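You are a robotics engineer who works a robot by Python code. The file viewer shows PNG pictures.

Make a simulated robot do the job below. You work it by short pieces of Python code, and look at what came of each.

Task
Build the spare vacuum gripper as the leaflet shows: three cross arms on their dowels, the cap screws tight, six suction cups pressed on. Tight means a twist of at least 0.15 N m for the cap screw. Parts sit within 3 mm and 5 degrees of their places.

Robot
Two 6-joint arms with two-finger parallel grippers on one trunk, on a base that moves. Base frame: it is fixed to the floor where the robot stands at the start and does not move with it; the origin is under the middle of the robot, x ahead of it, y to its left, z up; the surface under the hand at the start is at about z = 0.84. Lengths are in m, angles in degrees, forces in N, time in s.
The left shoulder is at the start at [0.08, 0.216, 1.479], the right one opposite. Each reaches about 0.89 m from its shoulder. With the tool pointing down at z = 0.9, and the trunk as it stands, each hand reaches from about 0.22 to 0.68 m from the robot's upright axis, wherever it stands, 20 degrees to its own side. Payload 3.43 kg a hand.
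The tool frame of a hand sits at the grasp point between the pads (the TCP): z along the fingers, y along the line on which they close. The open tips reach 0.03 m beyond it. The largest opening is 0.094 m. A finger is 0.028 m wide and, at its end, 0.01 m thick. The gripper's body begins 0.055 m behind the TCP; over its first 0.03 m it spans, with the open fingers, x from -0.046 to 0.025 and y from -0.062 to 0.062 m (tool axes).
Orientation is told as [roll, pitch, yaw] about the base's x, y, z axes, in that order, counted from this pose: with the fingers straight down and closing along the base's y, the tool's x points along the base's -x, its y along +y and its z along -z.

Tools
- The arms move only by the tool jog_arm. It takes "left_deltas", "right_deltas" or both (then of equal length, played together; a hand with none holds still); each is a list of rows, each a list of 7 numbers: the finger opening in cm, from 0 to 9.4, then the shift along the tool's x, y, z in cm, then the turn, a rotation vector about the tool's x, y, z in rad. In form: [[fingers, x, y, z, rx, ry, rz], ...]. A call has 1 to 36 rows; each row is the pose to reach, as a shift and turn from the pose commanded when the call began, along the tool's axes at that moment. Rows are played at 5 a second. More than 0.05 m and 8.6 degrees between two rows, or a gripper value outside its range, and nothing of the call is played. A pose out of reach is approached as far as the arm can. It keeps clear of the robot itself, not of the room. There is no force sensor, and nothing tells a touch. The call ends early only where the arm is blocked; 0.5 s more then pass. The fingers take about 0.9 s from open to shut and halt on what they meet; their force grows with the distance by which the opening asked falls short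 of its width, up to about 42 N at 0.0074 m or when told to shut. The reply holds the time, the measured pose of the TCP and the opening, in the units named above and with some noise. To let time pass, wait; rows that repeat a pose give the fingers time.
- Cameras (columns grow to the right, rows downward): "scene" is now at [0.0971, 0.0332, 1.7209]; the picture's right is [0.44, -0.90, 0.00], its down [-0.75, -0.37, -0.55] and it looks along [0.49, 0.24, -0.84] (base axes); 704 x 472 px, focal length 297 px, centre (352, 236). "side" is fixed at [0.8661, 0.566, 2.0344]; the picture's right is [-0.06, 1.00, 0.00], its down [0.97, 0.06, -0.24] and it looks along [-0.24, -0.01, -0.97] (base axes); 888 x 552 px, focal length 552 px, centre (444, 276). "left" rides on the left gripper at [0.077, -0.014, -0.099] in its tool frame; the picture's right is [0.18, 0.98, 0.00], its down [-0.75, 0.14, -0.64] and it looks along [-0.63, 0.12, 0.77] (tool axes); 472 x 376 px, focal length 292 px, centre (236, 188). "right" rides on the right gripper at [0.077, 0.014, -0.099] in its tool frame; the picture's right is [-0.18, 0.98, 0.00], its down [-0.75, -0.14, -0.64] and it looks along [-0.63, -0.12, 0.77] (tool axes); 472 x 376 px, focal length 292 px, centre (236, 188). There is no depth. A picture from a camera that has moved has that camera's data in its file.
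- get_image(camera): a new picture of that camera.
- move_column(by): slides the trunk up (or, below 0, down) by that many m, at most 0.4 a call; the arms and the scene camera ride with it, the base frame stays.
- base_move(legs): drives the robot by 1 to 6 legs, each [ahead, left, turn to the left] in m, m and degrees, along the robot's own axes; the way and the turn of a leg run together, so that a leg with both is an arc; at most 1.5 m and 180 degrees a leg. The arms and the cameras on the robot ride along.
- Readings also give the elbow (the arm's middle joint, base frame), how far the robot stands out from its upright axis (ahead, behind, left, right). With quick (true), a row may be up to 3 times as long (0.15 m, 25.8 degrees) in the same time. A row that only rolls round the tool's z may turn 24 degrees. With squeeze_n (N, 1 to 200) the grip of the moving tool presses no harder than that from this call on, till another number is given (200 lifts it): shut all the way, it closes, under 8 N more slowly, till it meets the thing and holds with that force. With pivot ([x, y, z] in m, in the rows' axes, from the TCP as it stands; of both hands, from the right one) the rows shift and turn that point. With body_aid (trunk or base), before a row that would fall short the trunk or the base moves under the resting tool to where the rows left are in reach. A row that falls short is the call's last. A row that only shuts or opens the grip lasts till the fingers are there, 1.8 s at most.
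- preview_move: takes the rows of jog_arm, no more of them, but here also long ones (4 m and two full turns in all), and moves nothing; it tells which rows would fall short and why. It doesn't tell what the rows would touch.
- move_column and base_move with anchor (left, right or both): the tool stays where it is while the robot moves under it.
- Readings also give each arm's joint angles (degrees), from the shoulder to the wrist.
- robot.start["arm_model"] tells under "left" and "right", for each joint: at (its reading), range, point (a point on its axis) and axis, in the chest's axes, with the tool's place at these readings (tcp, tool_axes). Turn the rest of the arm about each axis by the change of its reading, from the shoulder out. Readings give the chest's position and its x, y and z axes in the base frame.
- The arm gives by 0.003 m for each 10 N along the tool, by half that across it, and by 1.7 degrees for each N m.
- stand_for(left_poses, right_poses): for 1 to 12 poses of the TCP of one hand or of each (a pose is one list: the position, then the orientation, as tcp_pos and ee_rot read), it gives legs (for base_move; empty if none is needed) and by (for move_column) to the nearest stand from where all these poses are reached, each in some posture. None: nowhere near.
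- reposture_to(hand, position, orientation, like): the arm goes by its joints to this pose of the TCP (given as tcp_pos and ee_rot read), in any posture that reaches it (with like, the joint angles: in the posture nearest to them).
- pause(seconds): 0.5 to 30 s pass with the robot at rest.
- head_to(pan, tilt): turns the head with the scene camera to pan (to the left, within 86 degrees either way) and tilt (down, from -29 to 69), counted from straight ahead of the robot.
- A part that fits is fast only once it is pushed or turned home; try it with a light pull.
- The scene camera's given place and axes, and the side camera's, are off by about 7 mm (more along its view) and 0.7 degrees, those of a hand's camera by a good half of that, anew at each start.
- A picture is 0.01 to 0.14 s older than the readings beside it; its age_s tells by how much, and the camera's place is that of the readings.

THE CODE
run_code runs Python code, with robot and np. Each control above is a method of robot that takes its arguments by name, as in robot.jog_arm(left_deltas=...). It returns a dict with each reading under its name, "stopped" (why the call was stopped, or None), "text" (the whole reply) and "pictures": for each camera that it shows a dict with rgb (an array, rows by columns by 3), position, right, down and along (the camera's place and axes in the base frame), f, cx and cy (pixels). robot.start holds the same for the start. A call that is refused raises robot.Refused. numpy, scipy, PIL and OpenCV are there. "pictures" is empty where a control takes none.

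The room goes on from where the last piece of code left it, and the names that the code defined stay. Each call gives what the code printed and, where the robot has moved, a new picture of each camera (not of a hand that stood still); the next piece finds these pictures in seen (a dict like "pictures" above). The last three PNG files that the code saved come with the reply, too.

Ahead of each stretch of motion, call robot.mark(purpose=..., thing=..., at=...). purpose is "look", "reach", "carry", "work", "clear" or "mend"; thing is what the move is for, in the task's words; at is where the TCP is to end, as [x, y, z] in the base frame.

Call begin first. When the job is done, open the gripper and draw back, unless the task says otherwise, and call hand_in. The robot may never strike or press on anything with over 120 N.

Request:
begin()

```text
The code runs in /workdir/runs/start0.
clock: 0.0
left_tcp_pos: [0.2288, 0.2229, 0.9999]
left_ee_rot: [-0.1, -0.1, 0.0]
left_opening: 0.0941
left_joint angles: [2.7, -33.3, 0.0, 138.9, 0.1, -105.5, -2.7]
left_elbow: [-0.0854, 0.2076, 1.1579]
right_tcp_pos: [0.6377, -0.0259, 1.1499]
right_ee_rot: [0.0, -0.1, 0.1]
right_opening: 0.094
right_joint angles: [-18.8, 45.9, 0.0, 69.4, 0.0, -115.2, 18.8]
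right_elbow: [0.3501, -0.1248, 1.2528]
trunk travel left (down, up): [-0.81, 0.03]
robot x, y, heading: [0.0006, 0.0019, -0.1]
stands out: [0.688, 0.332, 0.305, 0.304]
chest position: [-0.0001, 0.0003, 1.4787]
chest axes: [[1.0, 0.0, -0.0002], [0.0, 1.0, 0.0], [0.0002, 0.0, 1.0]]
head pan, tilt: [26.4, 56.9]
at 0 s; pictures: scene, right, left, side
```

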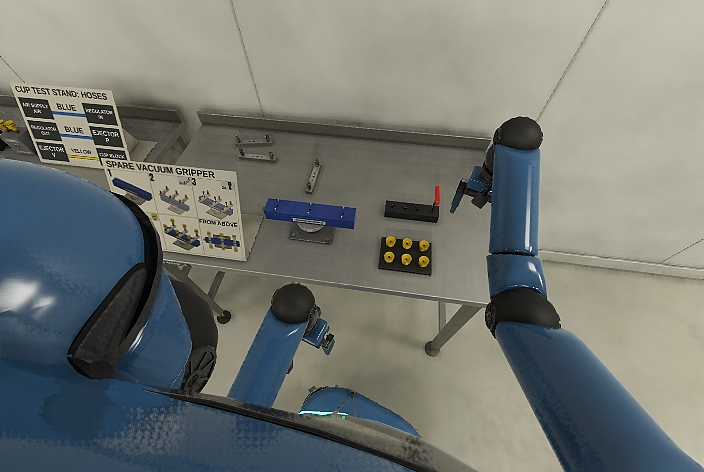

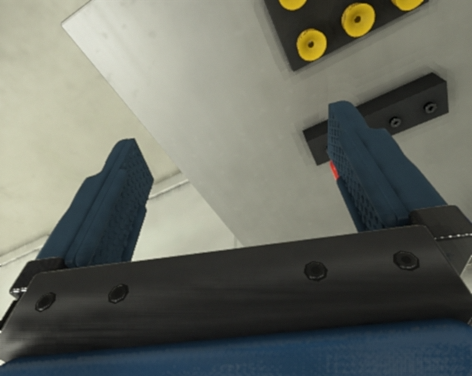

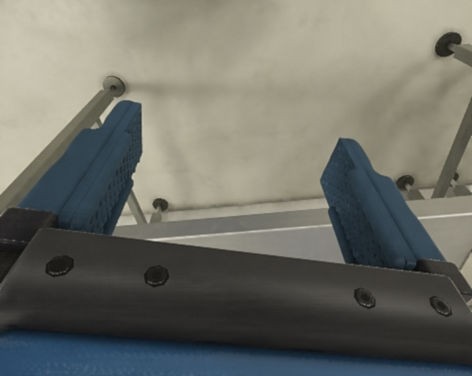

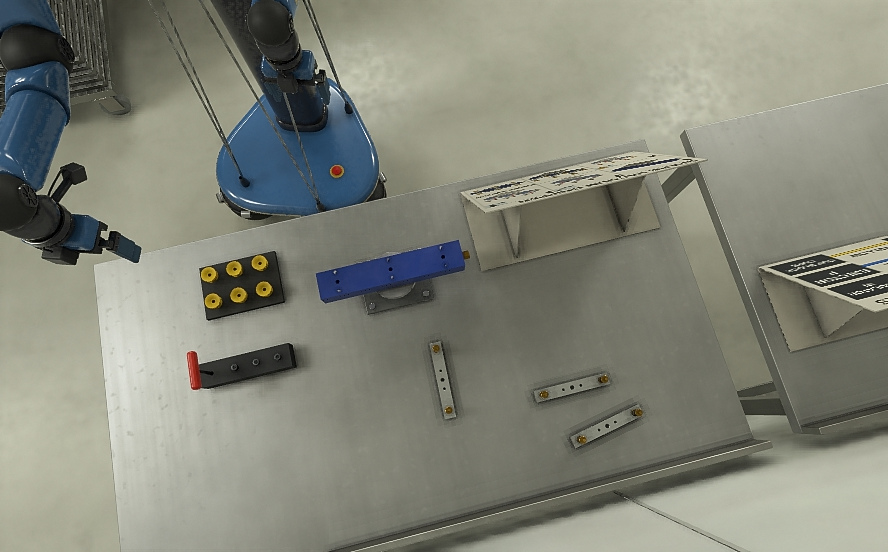

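```python
from PIL import Image
import cv2, pickle
def show(pic, box=None, s=4, name='a.png'):
    im = Image.fromarray(np.asarray(pic['rgb']).astype(np.uint8))
    if box: im = im.crop(box)
    im = im.resize((int(im.width*s), int(im.height*s)), Image.BICUBIC)
    im.save(name)
P = robot.start['pictures']
print(robot.start.keys())
for k,v in P.items(): print(k, {a:(b if a!='rgb' else b.shape) for a,b in v.items()})
print(robot.start['arm_model'])
show(P['scene'], (95,150,265,270), 7, 'a.png')
show(P['scene'], (220,120,460,290), 5, 'b.png')
show(P['side'], (170,220,680,470), 3, 'c.png')
```

```text
dict_keys(['stopped', 'text', 'clock', 'left_tcp_pos', 'left_ee_rot', 'left_opening', 'left_joint angles', 'left_elbow', 'right_tcp_pos', 'right_ee_rot', 'right_opening', 'right_joint angles', 'right_elbow', 'trunk travel left (down, up)', 'robot x, y, heading', 'stands out', 'chest position', 'chest axes', 'head pan, tilt', 'pictures', 'arm_model'])
scene {'position': array([0.0971, 0.0332, 1.7209]), 'right': array([ 0.4443, -0.8959,  0.    ]), 'down': array([-0.7506, -0.3722, -0.546 ]), 'along': array([ 0.4892,  0.2426, -0.8378]), 'f': 296.8, 'cx': 352.0, 'cy': 236.0, 'age_s': 0.022, 'rgb': (472, 704, 3)}
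right {'position': array([ 0.5611, -0.0114,  1.2489]), 'right': array([1.846e-01, 9.828e-01, 2.000e-04]), 'down': array([ 0.7537, -0.1418,  0.6417]), 'along': array([ 0.6307, -0.1183, -0.767 ]), 'f': 291.7, 'cx': 236.0, 'cy': 188.0, 'age_s': 0.034, 'rgb': (376, 472, 3)}
left {'position': array([0.1497, 0.2064, 1.0993]), 'right': array([-0.1846,  0.9828, -0.0013]), 'down': array([0.7533, 0.1424, 0.6422]), 'along': array([ 0.6313,  0.1175, -0.7666]), 'f': 291.7, 'cx': 236.0, 'cy': 188.0, 'age_s': 0.037, 'rgb': (376, 472, 3)}
side {'position': array([0.8661, 0.566 , 2.0344]), 'right': array([-0.0576,  0.9983,  0.    ]), 'down': array([ 0.9699,  0.056 , -0.2371]), 'along': array([-0.2367, -0.0137, -0.9715]), 'f': 552.4, 'cx': 444.0, 'cy': 276.0, 'age_s': 0.091, 'rgb': (552, 888, 3)}
{'left': {'at': [2.73, -33.26, 0.0, 138.86, 0.05, -105.55, -2.66], 'range': [[-107.0, 107.0], [-66.0, 124.0], [0.0, 0.0], [2.0, 147.0], [-164.0, 164.0], [-115.0, 115.0], [-172.0, 172.0]], 'point': [[0.0797, 0.2156, 0.1021], [0.0797, 0.2156, 0.0002], [0.0202, 0.2127, -0.0907], [-0.0879, 0.2076, -0.3232], [0.0198, 0.2127, -0.3314], [0.2276, 0.2226, -0.2733], [0.2277, 0.2226, -0.3433]], 'axis': [[-0.0002, 0.0, 1.0], [0.0476, -0.9989, 0.0], [0.0, 0.0, 0.0], [0.0476, -0.9989, 0.0], [-0.962, -0.0458, -0.2691], [0.0474, -0.9989, 0.0008], [-0.0011, 0.0008, 1.0]], 'slides': [False, False, False, False, False, False, False], 'tcp': [0.2278, 0.2225, -0.4783], 'tool_axes': [[-1.0, -0.0009, -0.0011], [-0.0009, 1.0, -0.0008], [0.0011, -0.0008, -1.0]]}, 'right': {'at': [-18.78, 45.89, 0.0, 69.36, -0.01, -115.16, 18.76], 'range': [[-107.0, 107.0], [-66.0, 124.0], [0.0, 0.0], [2.0, 147.0], [-164.0, 164.0], [-115.0, 115.0], [-172.0, 172.0]], 'point': [[0.0797, -0.2157, 0.1021], [0.0797, -0.2157, 0.0002], [0.1537,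 -0.1906, -0.0755], [0.3505, -0.1236, -0.2255], [0.4525, -0.089, -0.2156], [0.6374, -0.0261, -0.1234], [0.6375, -0.0261, -0.1934]], 'axis': [[0.0002, 0.0, -1.0], [0.3219, -0.9468, 0.0], [0.0, 0.0, 0.0], [0.3219, -0.9468, 0.0], [0.8563, 0.2911, 0.4267], [0.3219, -0.9468, 0.0002], [0.0016, 0.0004, -1.0]], 'slides': [False, False, False, False, False, False, False], 'tcp': [0.6377, -0.026, -0.3284], 'tool_axes': [[-1.0, -0.0002, -0.0016], [-0.0002, 1.0, 0.0004], [0.0016, 0.0004, -1.0]]}}
at 0 s; pictures: a.png, b.png, c.png
```

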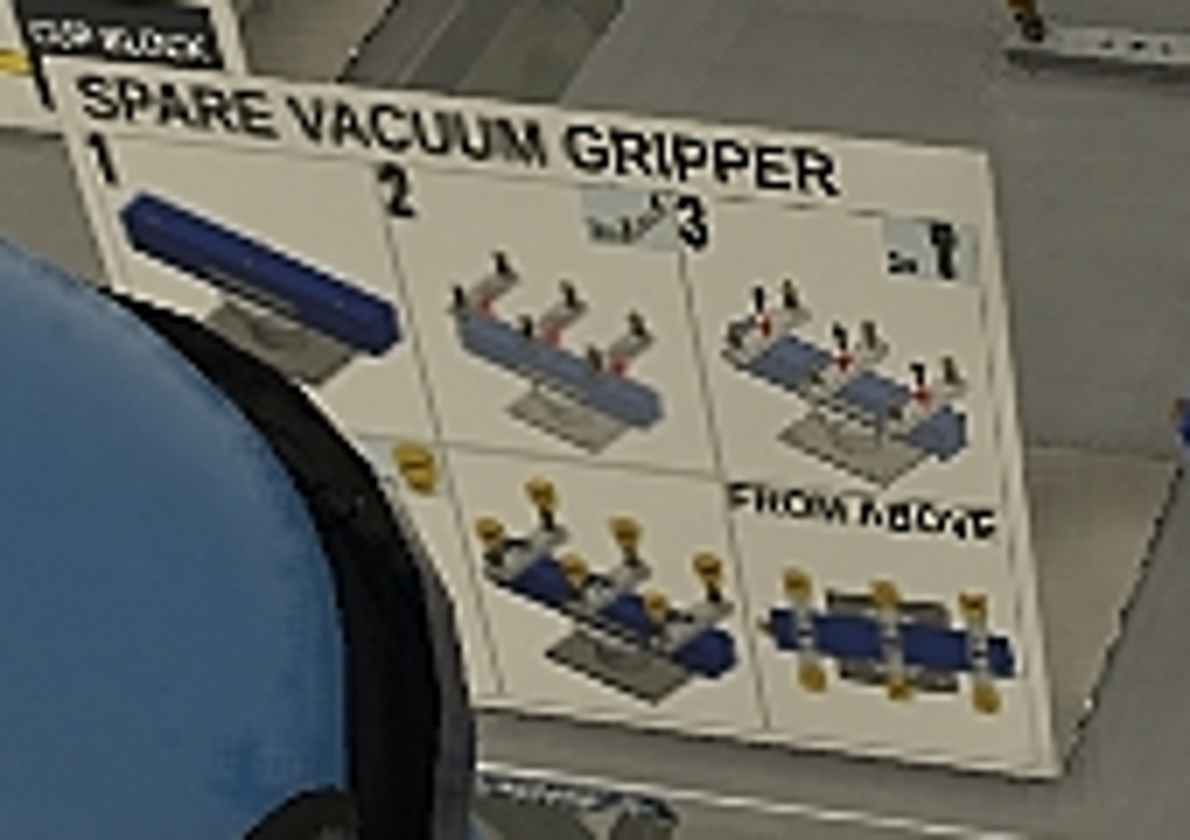

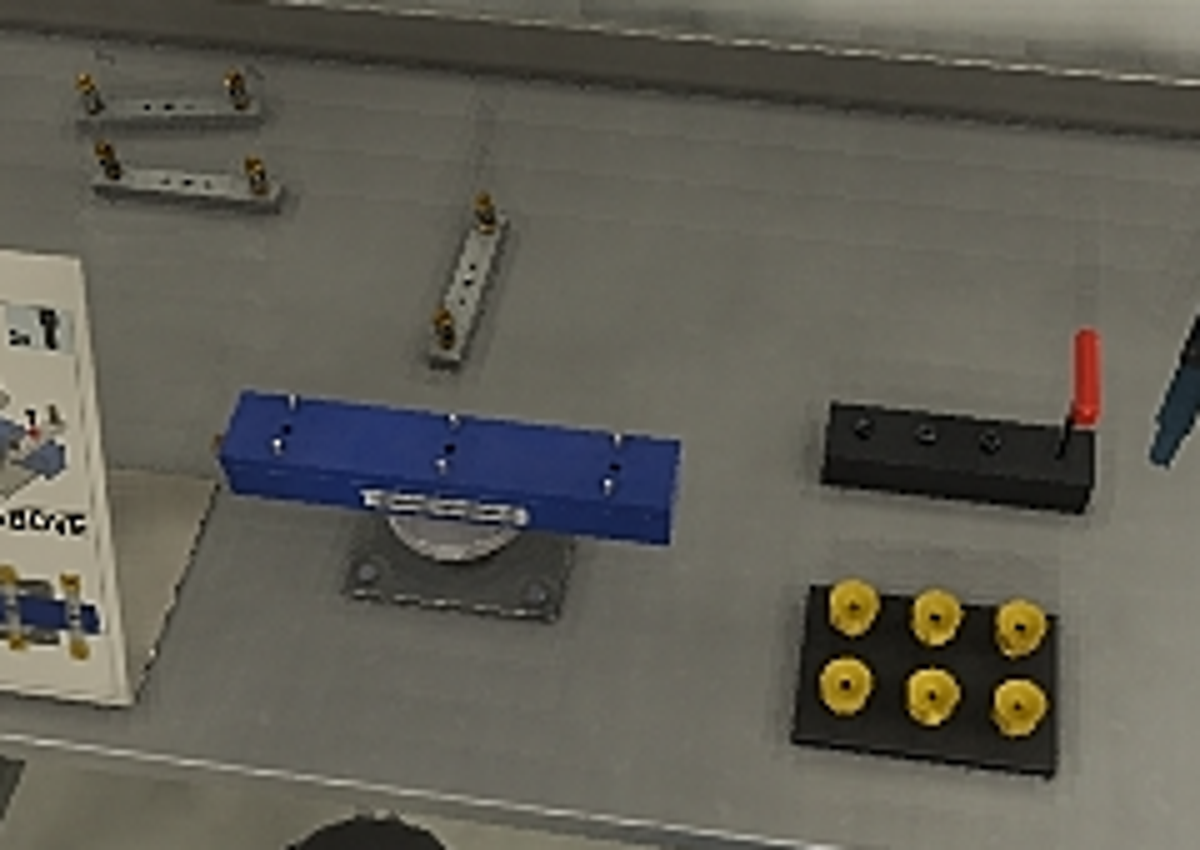

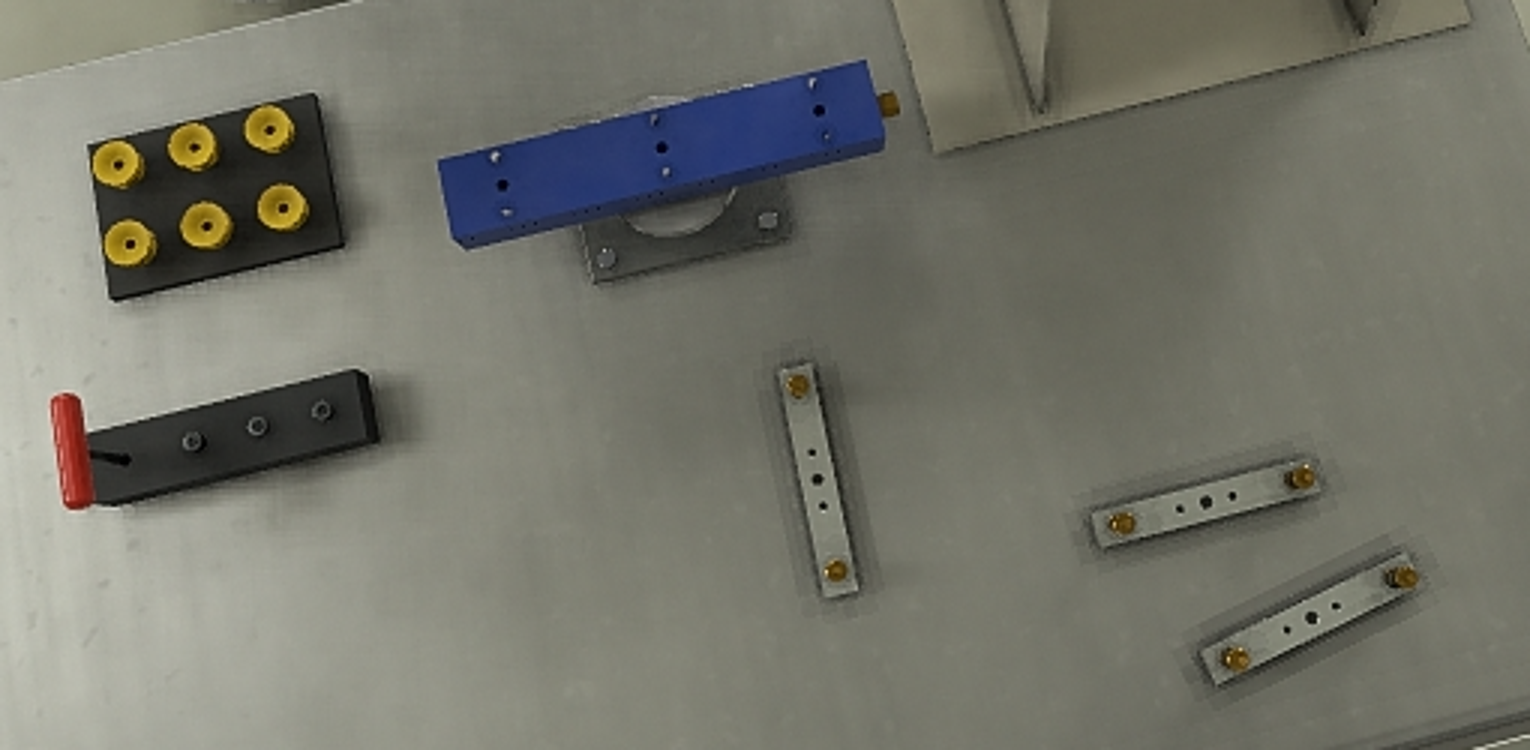

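```python
def grab(cam, n=1):
    acc=None
    for i in range(n):
        r = robot.get_image(camera=cam)
        p = r['pictures'][cam]
        acc = p['rgb'].astype(float) if acc is None else acc+p['rgb']
    p=dict(p); p['rgb']=acc/n
    return p
import time
t=time.time()
S0=grab('scene',8); D0=grab('side',8); R0=grab('right',6)
print(time.time()-t)
def show(pic, box=None, s=4, name='a.png', gamma=1.0, grid=0, marks=None):
    a=np.clip(np.asarray(pic['rgb'],float),0,255)
    if gamma!=1: a=255*(a/255)**gamma
    H,W=a.shape[:2]
    if box is None: box=(0,0,W,H)
    x0,y0,x1,y1=[int(v) for v in box]
    x0=max(0,x0);y0=max(0,y0);x1=min(W,x1);y1=min(H,y1)
    c=a[y0:y1,x0:x1].astype(np.float32)
    c=cv2.resize(c,None,fx=s,fy=s,interpolation=cv2.INTER_CUBIC)
    c=np.ascontiguousarray(np.clip(c,0,255).astype(np.uint8))
    # pixel coords: continuous coords, pixel i covers [i,i+1)
    if grid:
        for x in range((x0//grid+1)*grid,x1,grid):
            X=int((x-x0)*s); cv2.line(c,(X,0),(X,8),(255,0,0),1); cv2.putText(c,str(x),(X+2,20),cv2.FONT_HERSHEY_SIMPLEX,0.4,(255,0,0),1)
        for y in range((y0//grid+1)*grid,y1,grid):
            Y=int((y-y0)*s); cv2.line(c,(0,Y),(8,Y),(255,0,0),1); cv2.putText(c,str(y),(10,Y+4),cv2.FONT_HERSHEY_SIMPLEX,0.4,(255,0,0),1)
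    if marks is not None:
        for m in marks:
            X=int(round((m[0]-x0)*s));Y=int(round((m[1]-y0)*s))
            cv2.drawMarker(c,(X,Y),(0,255,0),cv2.MARKER_CROSS,9,1)
    Image.fromarray(c).save(name)
show(S0,(95,150,265,270),7,'a.png')
show(D0,(180,240,330,400),7,'b.png',gamma=0.7,grid=10)
show(R0,(250,0,472,200),5,'c.png',gamma=0.7,grid=10)
```

```text
14.04990005493164
at 0 s; pictures: a.png, b.png, c.png
```

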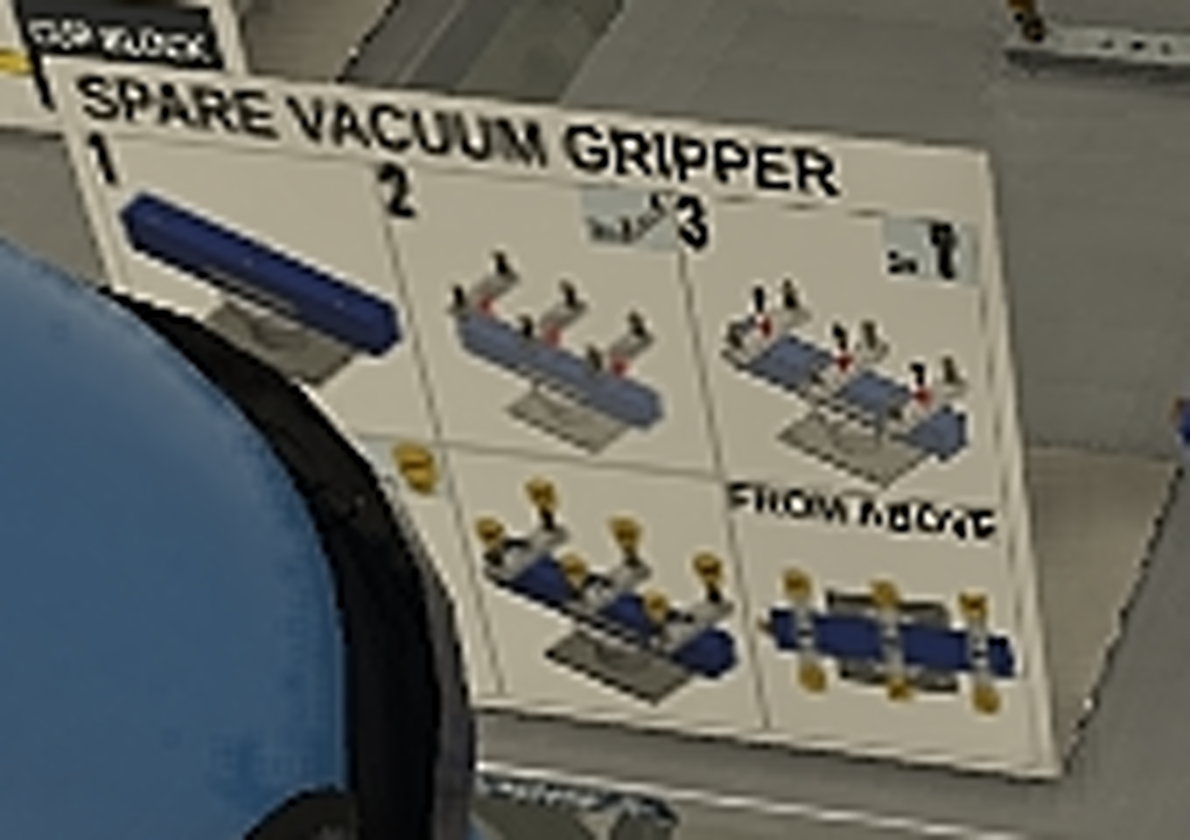

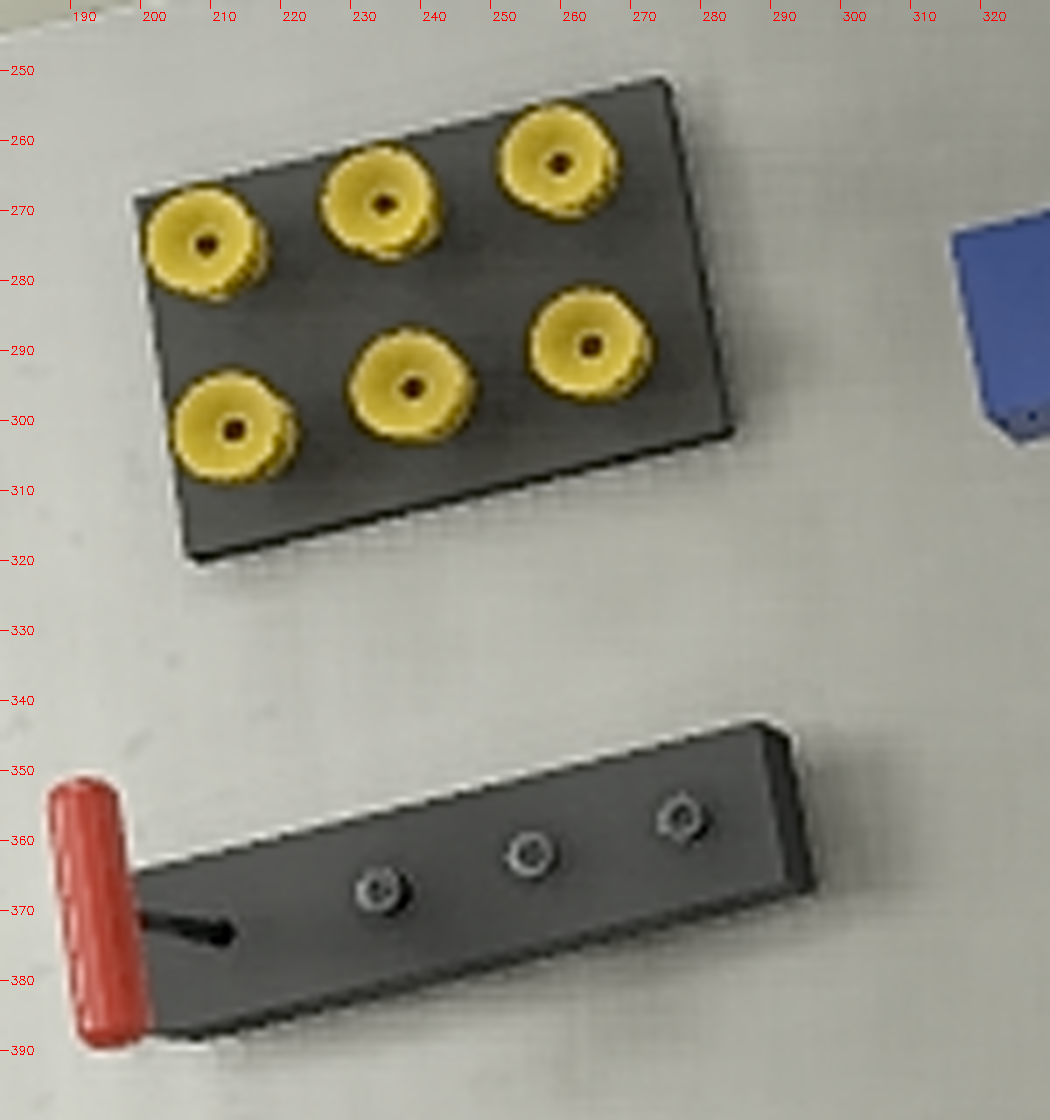

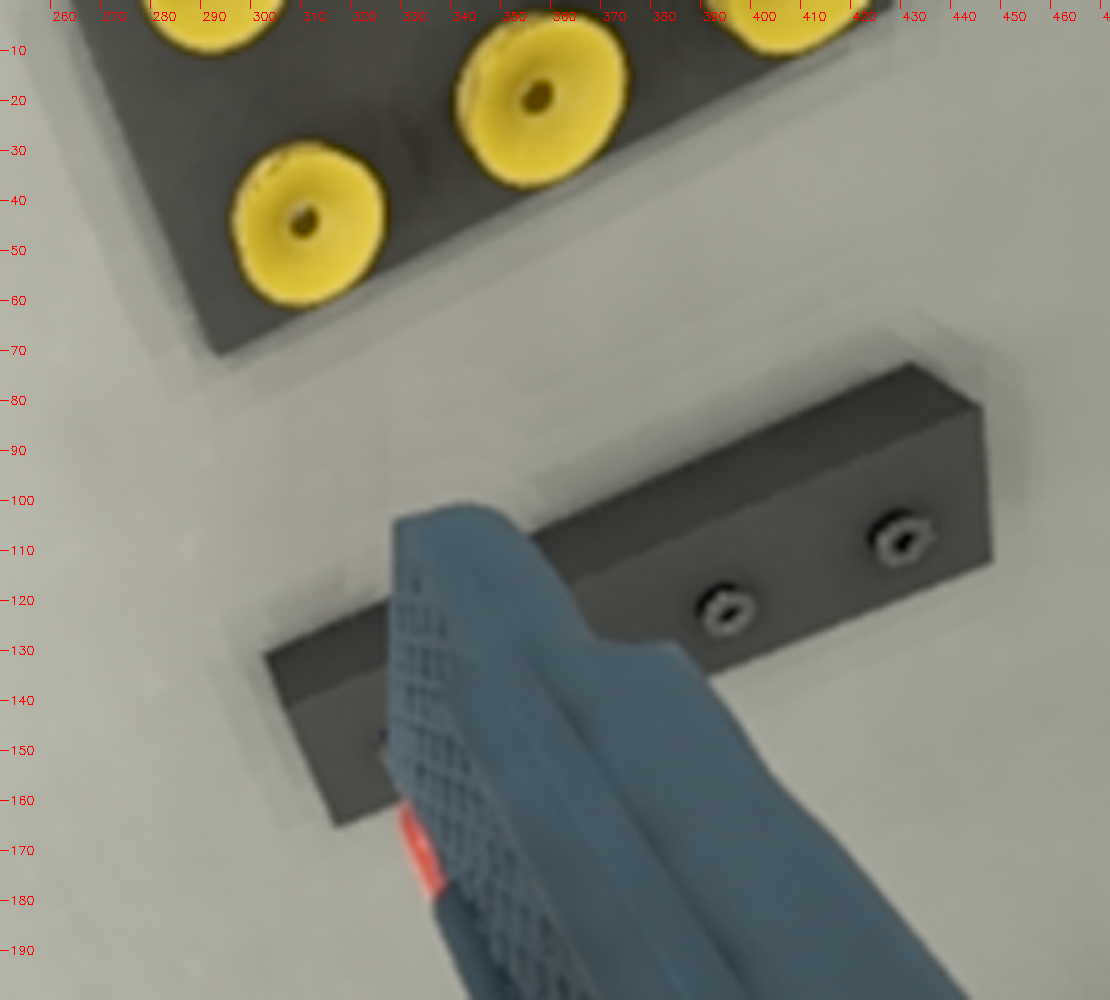

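```python
show(D0,(305,230,480,325),8,'a.png',gamma=0.8,grid=10)
show(D0,(420,330,660,460),6,'b.png',gamma=0.8,grid=10)
show(S0,(225,120,365,250),9,'c.png',gamma=0.7,grid=10)
```

```text
at 0 s; pictures: a.png, b.png, c.png
```

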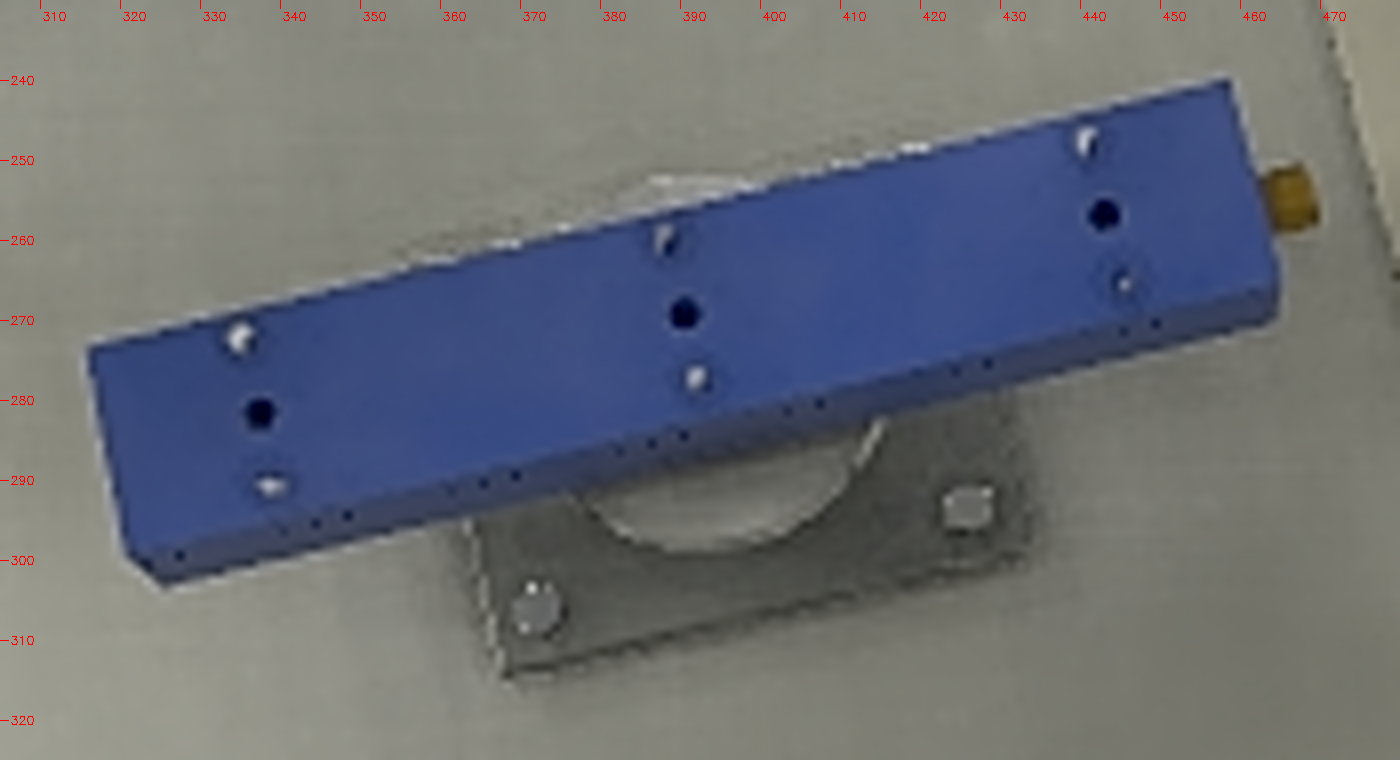

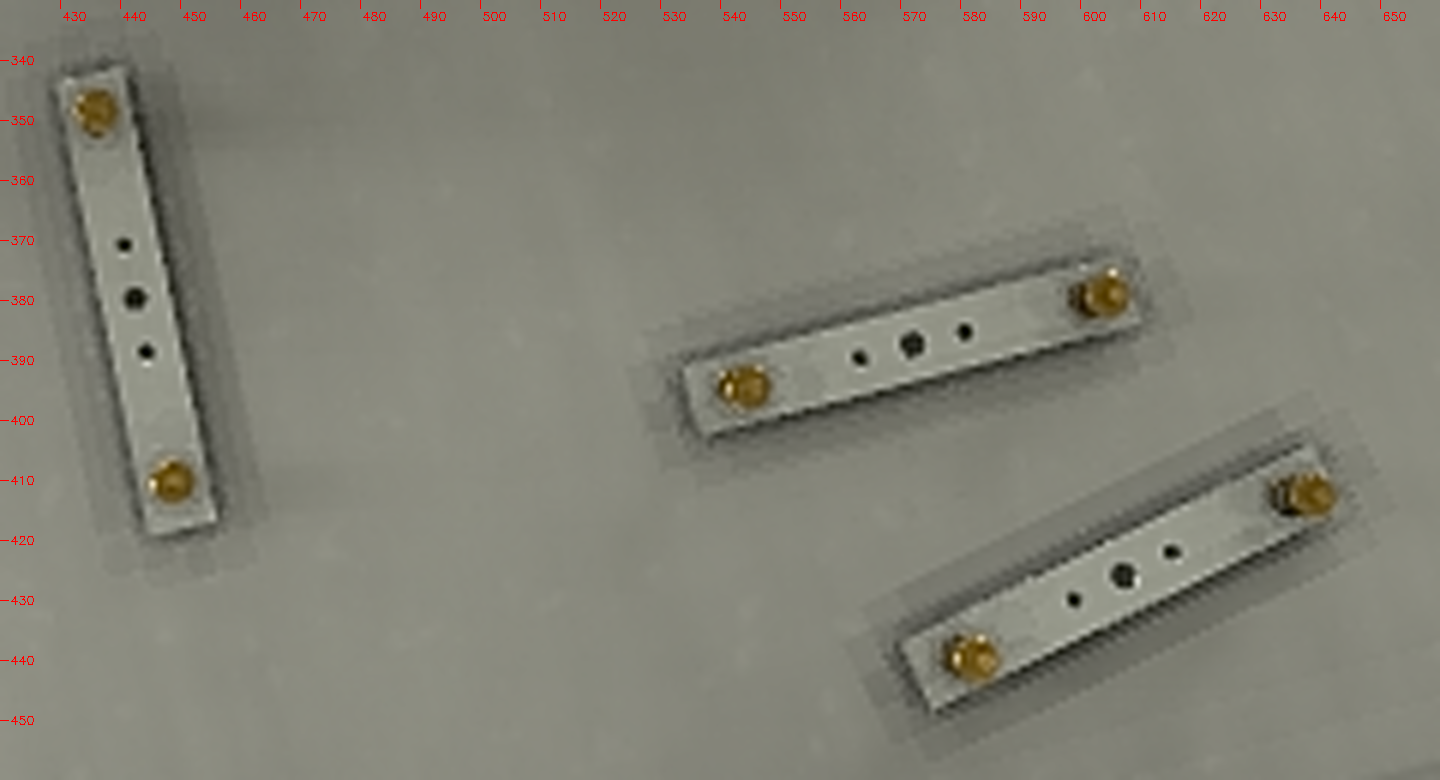

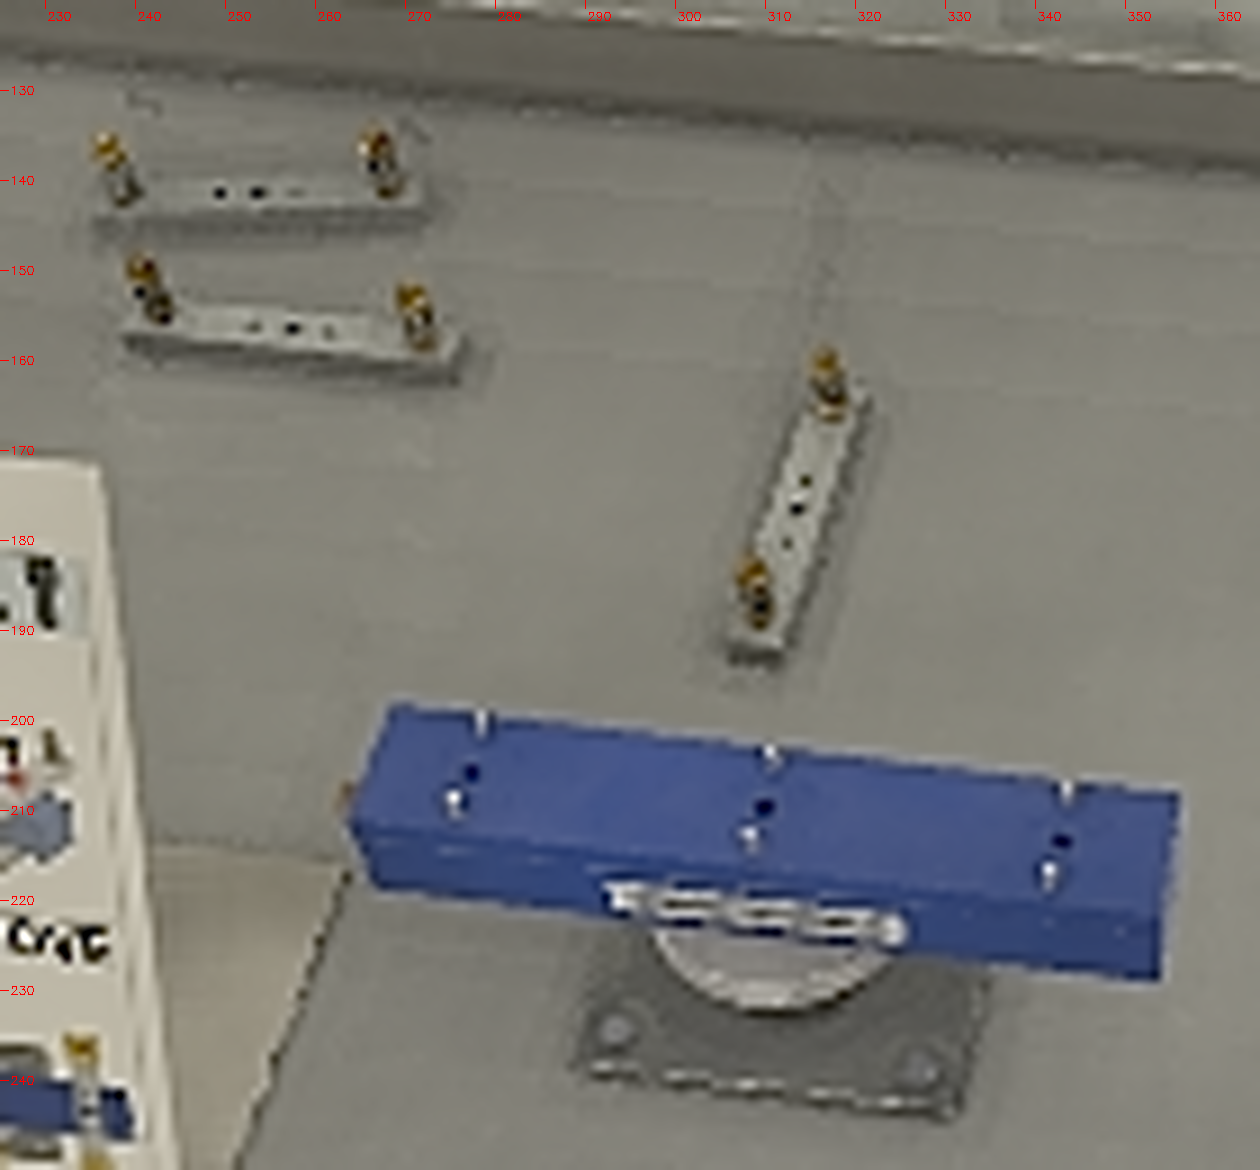

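```python
show(S0,(370,175,460,285),10,'a.png',gamma=0.6,grid=10)
```

```text
at 0 s; pictures: a.png
```

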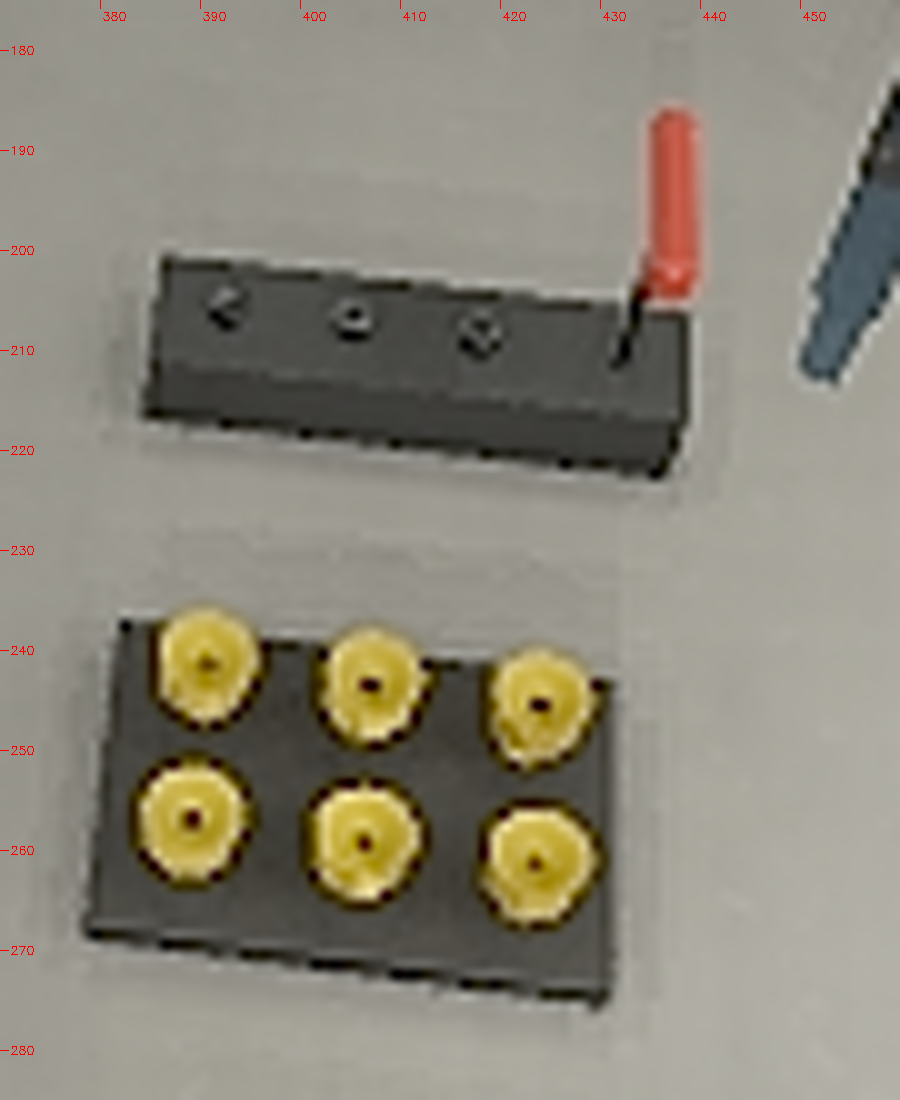

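```python
np.set_printoptions(precision=4,suppress=True,linewidth=160)
from scipy.spatial.transform import Rotation as Rot
from scipy.optimize import least_squares
def ray(p,u,v):
    d=p['along']+p['right']*(u-p['cx'])/p['f']+p['down']*(v-p['cy'])/p['f']
    return np.array(p['position'],float), d/np.linalg.norm(d)
def proj(p,X):
    X=np.asarray(X,float); d=X-p['position']
    z=d@p['along']
    return np.stack([p['cx']+p['f']*(d@p['right'])/z, p['cy']+p['f']*(d@p['down'])/z],-1)
def onz(p,u,v,z):
    o,d=ray(p,u,v); return o+d*(z-o[2])/d[2]
def tri(obs):
    A=np.zeros((3,3));b=np.zeros(3)
    for p,u,v in obs:
        o,d=ray(p,u,v);M=np.eye(3)-np.outer(d,d);A+=M;b+=M@o
    X=np.linalg.solve(A,b)
    return X,[np.round(proj(p,X)-[u,v],1) for p,u,v in obs]
F={ # side, scene
'h1':((337.5,281.6),(343.0,213.4)),
'h2':((390.5,269.2),(310.0,209.6)),
'h3':((443.0,256.8),(277.3,205.9)),
'a1':((442.5,379.7),(313.5,176.5)),
'a2':((572.1,387.3),(257.5,156.5)),
'a3':((607.2,425.8),(253.5,141.4)),
'c_n1':((209.5,274.8),(423.5,261.4)),
'c_n2':((234.9,269.0),(406.4,259.3)),
'c_n3':((259.9,263.2),(389.2,256.9)),
'c_f1':((213.4,301.4),(424.0,245.5)),
'c_f2':((239.0,295.3),(407.0,243.4)),
'c_f3':((264.4,289.3),(390.8,241.4)),
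's1':((234.2,367.2),(418.0,208.2)),
's2':((255.6,362.0),(405.2,206.6)),
's3':((277.2,356.7),(392.6,205.0)),
'keyhole':((211.5,373.3),(432.2,211.0)),
'key':((193.8,370.0),(437.2,194.5)),
'beam_nr':((315.8,273.0),(354.3,221.7)),
'beam_fr':((320.5,299.0),(356.0,208.3)),
'beam_nl':((458.6,239.8),(263.8,211.2)),
'beam_fl':((464.8,265.6),(268.6,198.2)),
'tray_nr':((199.2,268.2),(430.7,274.6)),
'tray_nl':((275.0,251.0),(378.4,267.8)),
'tray_fr':((206.6,319.5),(431.2,243.0)),
'tray_fl':((284.5,301.2),(382.0,237.0)),
'nip1n':((436.1,348.2),(308.3,183.3)),
'nip1f':((448.8,410.3),(316.5,160.0)),
}
X0={}
for k,(a,b) in F.items():
    X,r=tri([(D0,*a),(S0,*b)]);X0[k]=X;print(k,X,r)
for k,uv in dict(c_f1=(310.7,44.3),c_f2=(357.5,19.2),s2=(395.5,122.3),s3=(430.6,108.2),tray_fr=(293.5,71.2)).items():
    print(k,tri([(D0,*F[k][0]),(R0,*uv)]),tri([(S0,*F[k][1]),(R0,*uv)]))
```

```text
h1 [0.6234 0.3309 0.932 ] [array([-1.3,  0.7]), array([-0.8,  0.1])]
h2 [0.5901 0.4379 0.9303] [array([-0.8,  0.5]), array([-0.5,  0. ])]
h3 [0.5561 0.5457 0.9287] [array([-0.2,  0.1]), array([-0.1, -0. ])]
a1 [0.8022 0.5587 0.8383] [array([-0.2,  0.1]), array([-0.1, -0. ])]
a2 [0.8011 0.8366 0.8344] [array([ 0.4, -0.3]), array([ 0.3, -0. ])]
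a3 [0.8754 0.9118 0.8329] [array([ 0.9, -0.7]), array([0.6, 0. ])]
c_n1 [0.6097 0.0329 0.8631] [array([-2.5,  0.8]), array([-1.7,  0.3])]
c_n2 [0.5932 0.0857 0.8613] [array([-2.5,  0.9]), array([-1.7,  0.2])]
c_n3 [0.5769 0.1393 0.8613] [array([-2.1,  0.9]), array([-1.5,  0.2])]
c_f1 [0.668  0.051  0.8637] [array([-2.5,  0.8]), array([-1.6,  0.3])]
c_f2 [0.6512 0.1048 0.8631] [array([-2.1,  0.8]), array([-1.3,  0.2])]
c_f3 [0.6348 0.1574 0.862 ] [array([-2.1,  0.9]), array([-1.4,  0.2])]
s1 [0.8049 0.1209 0.8717] [array([-1.9,  0.7]), array([-1.1,  0.2])]
s2 [0.7915 0.1647 0.872 ] [array([-1.6,  0.6]), array([-0.9,  0.2])]
s3 [0.778  0.2085 0.8723] [array([-1.5,  0.6]), array([-0.9,  0.1])]
keyhole [0.8202 0.0718 0.8652] [array([-2.5,  0.9]), array([-1.4,  0.3])]
key [0.8194 0.0747 0.9551] [array([-2.5,  0.8]), array([-1.4,  0.3])]
beam_nr [0.6086 0.2832 0.9321] [array([-1.9,  0.9]), array([-1.3,  0.2])]
beam_fr [0.6615 0.3007 0.9332] [array([-1.1,  0.5]), array([-0.7,  0.1])]
beam_nl [0.5173 0.5755 0.9269] [array([-0.5,  0.4]), array([-0.4,  0. ])]
beam_fl [0.5718 0.5922 0.928 ] [array([ 0., -0.]), array([ 0., -0.])]
tray_nr [ 0.5898 -0.0046  0.8362] [array([-2.4,  0.7]), array([-1.6,  0.2])]
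tray_nl [0.5391 0.1591 0.8316] [array([-2. ,  0.8]), array([-1.4,  0.2])]
tray_fr [0.7047 0.0322 0.84  ] [array([-2.5,  0.8]), array([-1.5,  0.3])]
tray_fl [0.6541 0.1962 0.8362] [array([-2.2,  1. ]), array([-1.4,  0.2])]
nip1n [0.7392 0.5416 0.8666] [array([-0.2,  0.1]), array([-0.1, -0. ])]
nip1f [0.8643 0.5761 0.8689] [array([ 0.2, -0.1]), array([ 0.1, -0. ])]
c_f1 (array([0.6675, 0.0595, 0.872 ]), [array([-0.1,  0.1]), array([ 0.2, -0.3])]) (array([0.6619, 0.0516, 0.8831]), [array([-1.2, -1.4]), array([-5. , -1.6])])
c_f2 (array([0.6509, 0.1123, 0.8717]), [array([-0. ,  0.1]), array([ 0.1, -0.2])]) (array([0.6455, 0.1039, 0.8823]), [array([-0.8, -1.4]), array([-4.4, -2.2])])
s2 (array([0.7897, 0.171 , 0.8794]), [array([ 0.4, -0.3]), array([-0.5,  0.6])]) (array([0.7726, 0.1588, 0.9014]), [array([-0. , -0.7]), array([-1.1, -1.6])])
s3 (array([0.7764, 0.2141, 0.8795]), [array([ 0.2, -0.3]), array([-0.4,  0.5])]) (array([0.7633, 0.2022, 0.8966]), [array([-0. , -0.7]), array([-1.1, -1.6])])
tray_fr (array([0.7039, 0.0406, 0.848 ]), [array([-0.1,  0.1]), array([ 0.1, -0.2])]) (array([0.697 , 0.0332, 0.8606]), [array([-1.2, -1.3]), array([-4.4, -1.3])])
at 0 s; pictures: none, as the robot has not moved
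```

```python
show(D0,(130,0,420,240),4,'a.png',gamma=0.8,grid=20)
show(D0,(440,110,780,300),4,'b.png',gamma=0.8,grid=20)
show(S0,(90,90,520,400),3,'c.png',gamma=0.8,grid=20)
rs=[robot.get_image(camera='left') for i in range(6)]
print(rs[0].keys())
print(rs[0]['text'])
for r in rs: print(r['pictures']['left']['position'], r['pictures']['left']['along'])
```

```text
dict_keys(['stopped', 'text', 'taken', 'pictures'])
taken
[0.1497 0.2064 1.0993] [ 0.6313  0.1175 -0.7666]
[0.1497 0.2064 1.0993] [ 0.6313  0.1175 -0.7666]
[0.1497 0.2064 1.0993] [ 0.6313  0.1175 -0.7666]
[0.1497 0.2064 1.0993] [ 0.6313  0.1175 -0.7666]
[0.1497 0.2064 1.0993] [ 0.6313  0.1175 -0.7666]
[0.1497 0.2064 1.0993] [ 0.6313  0.1175 -0.7666]
at 0 s; pictures: a.png, b.png, c.png
```

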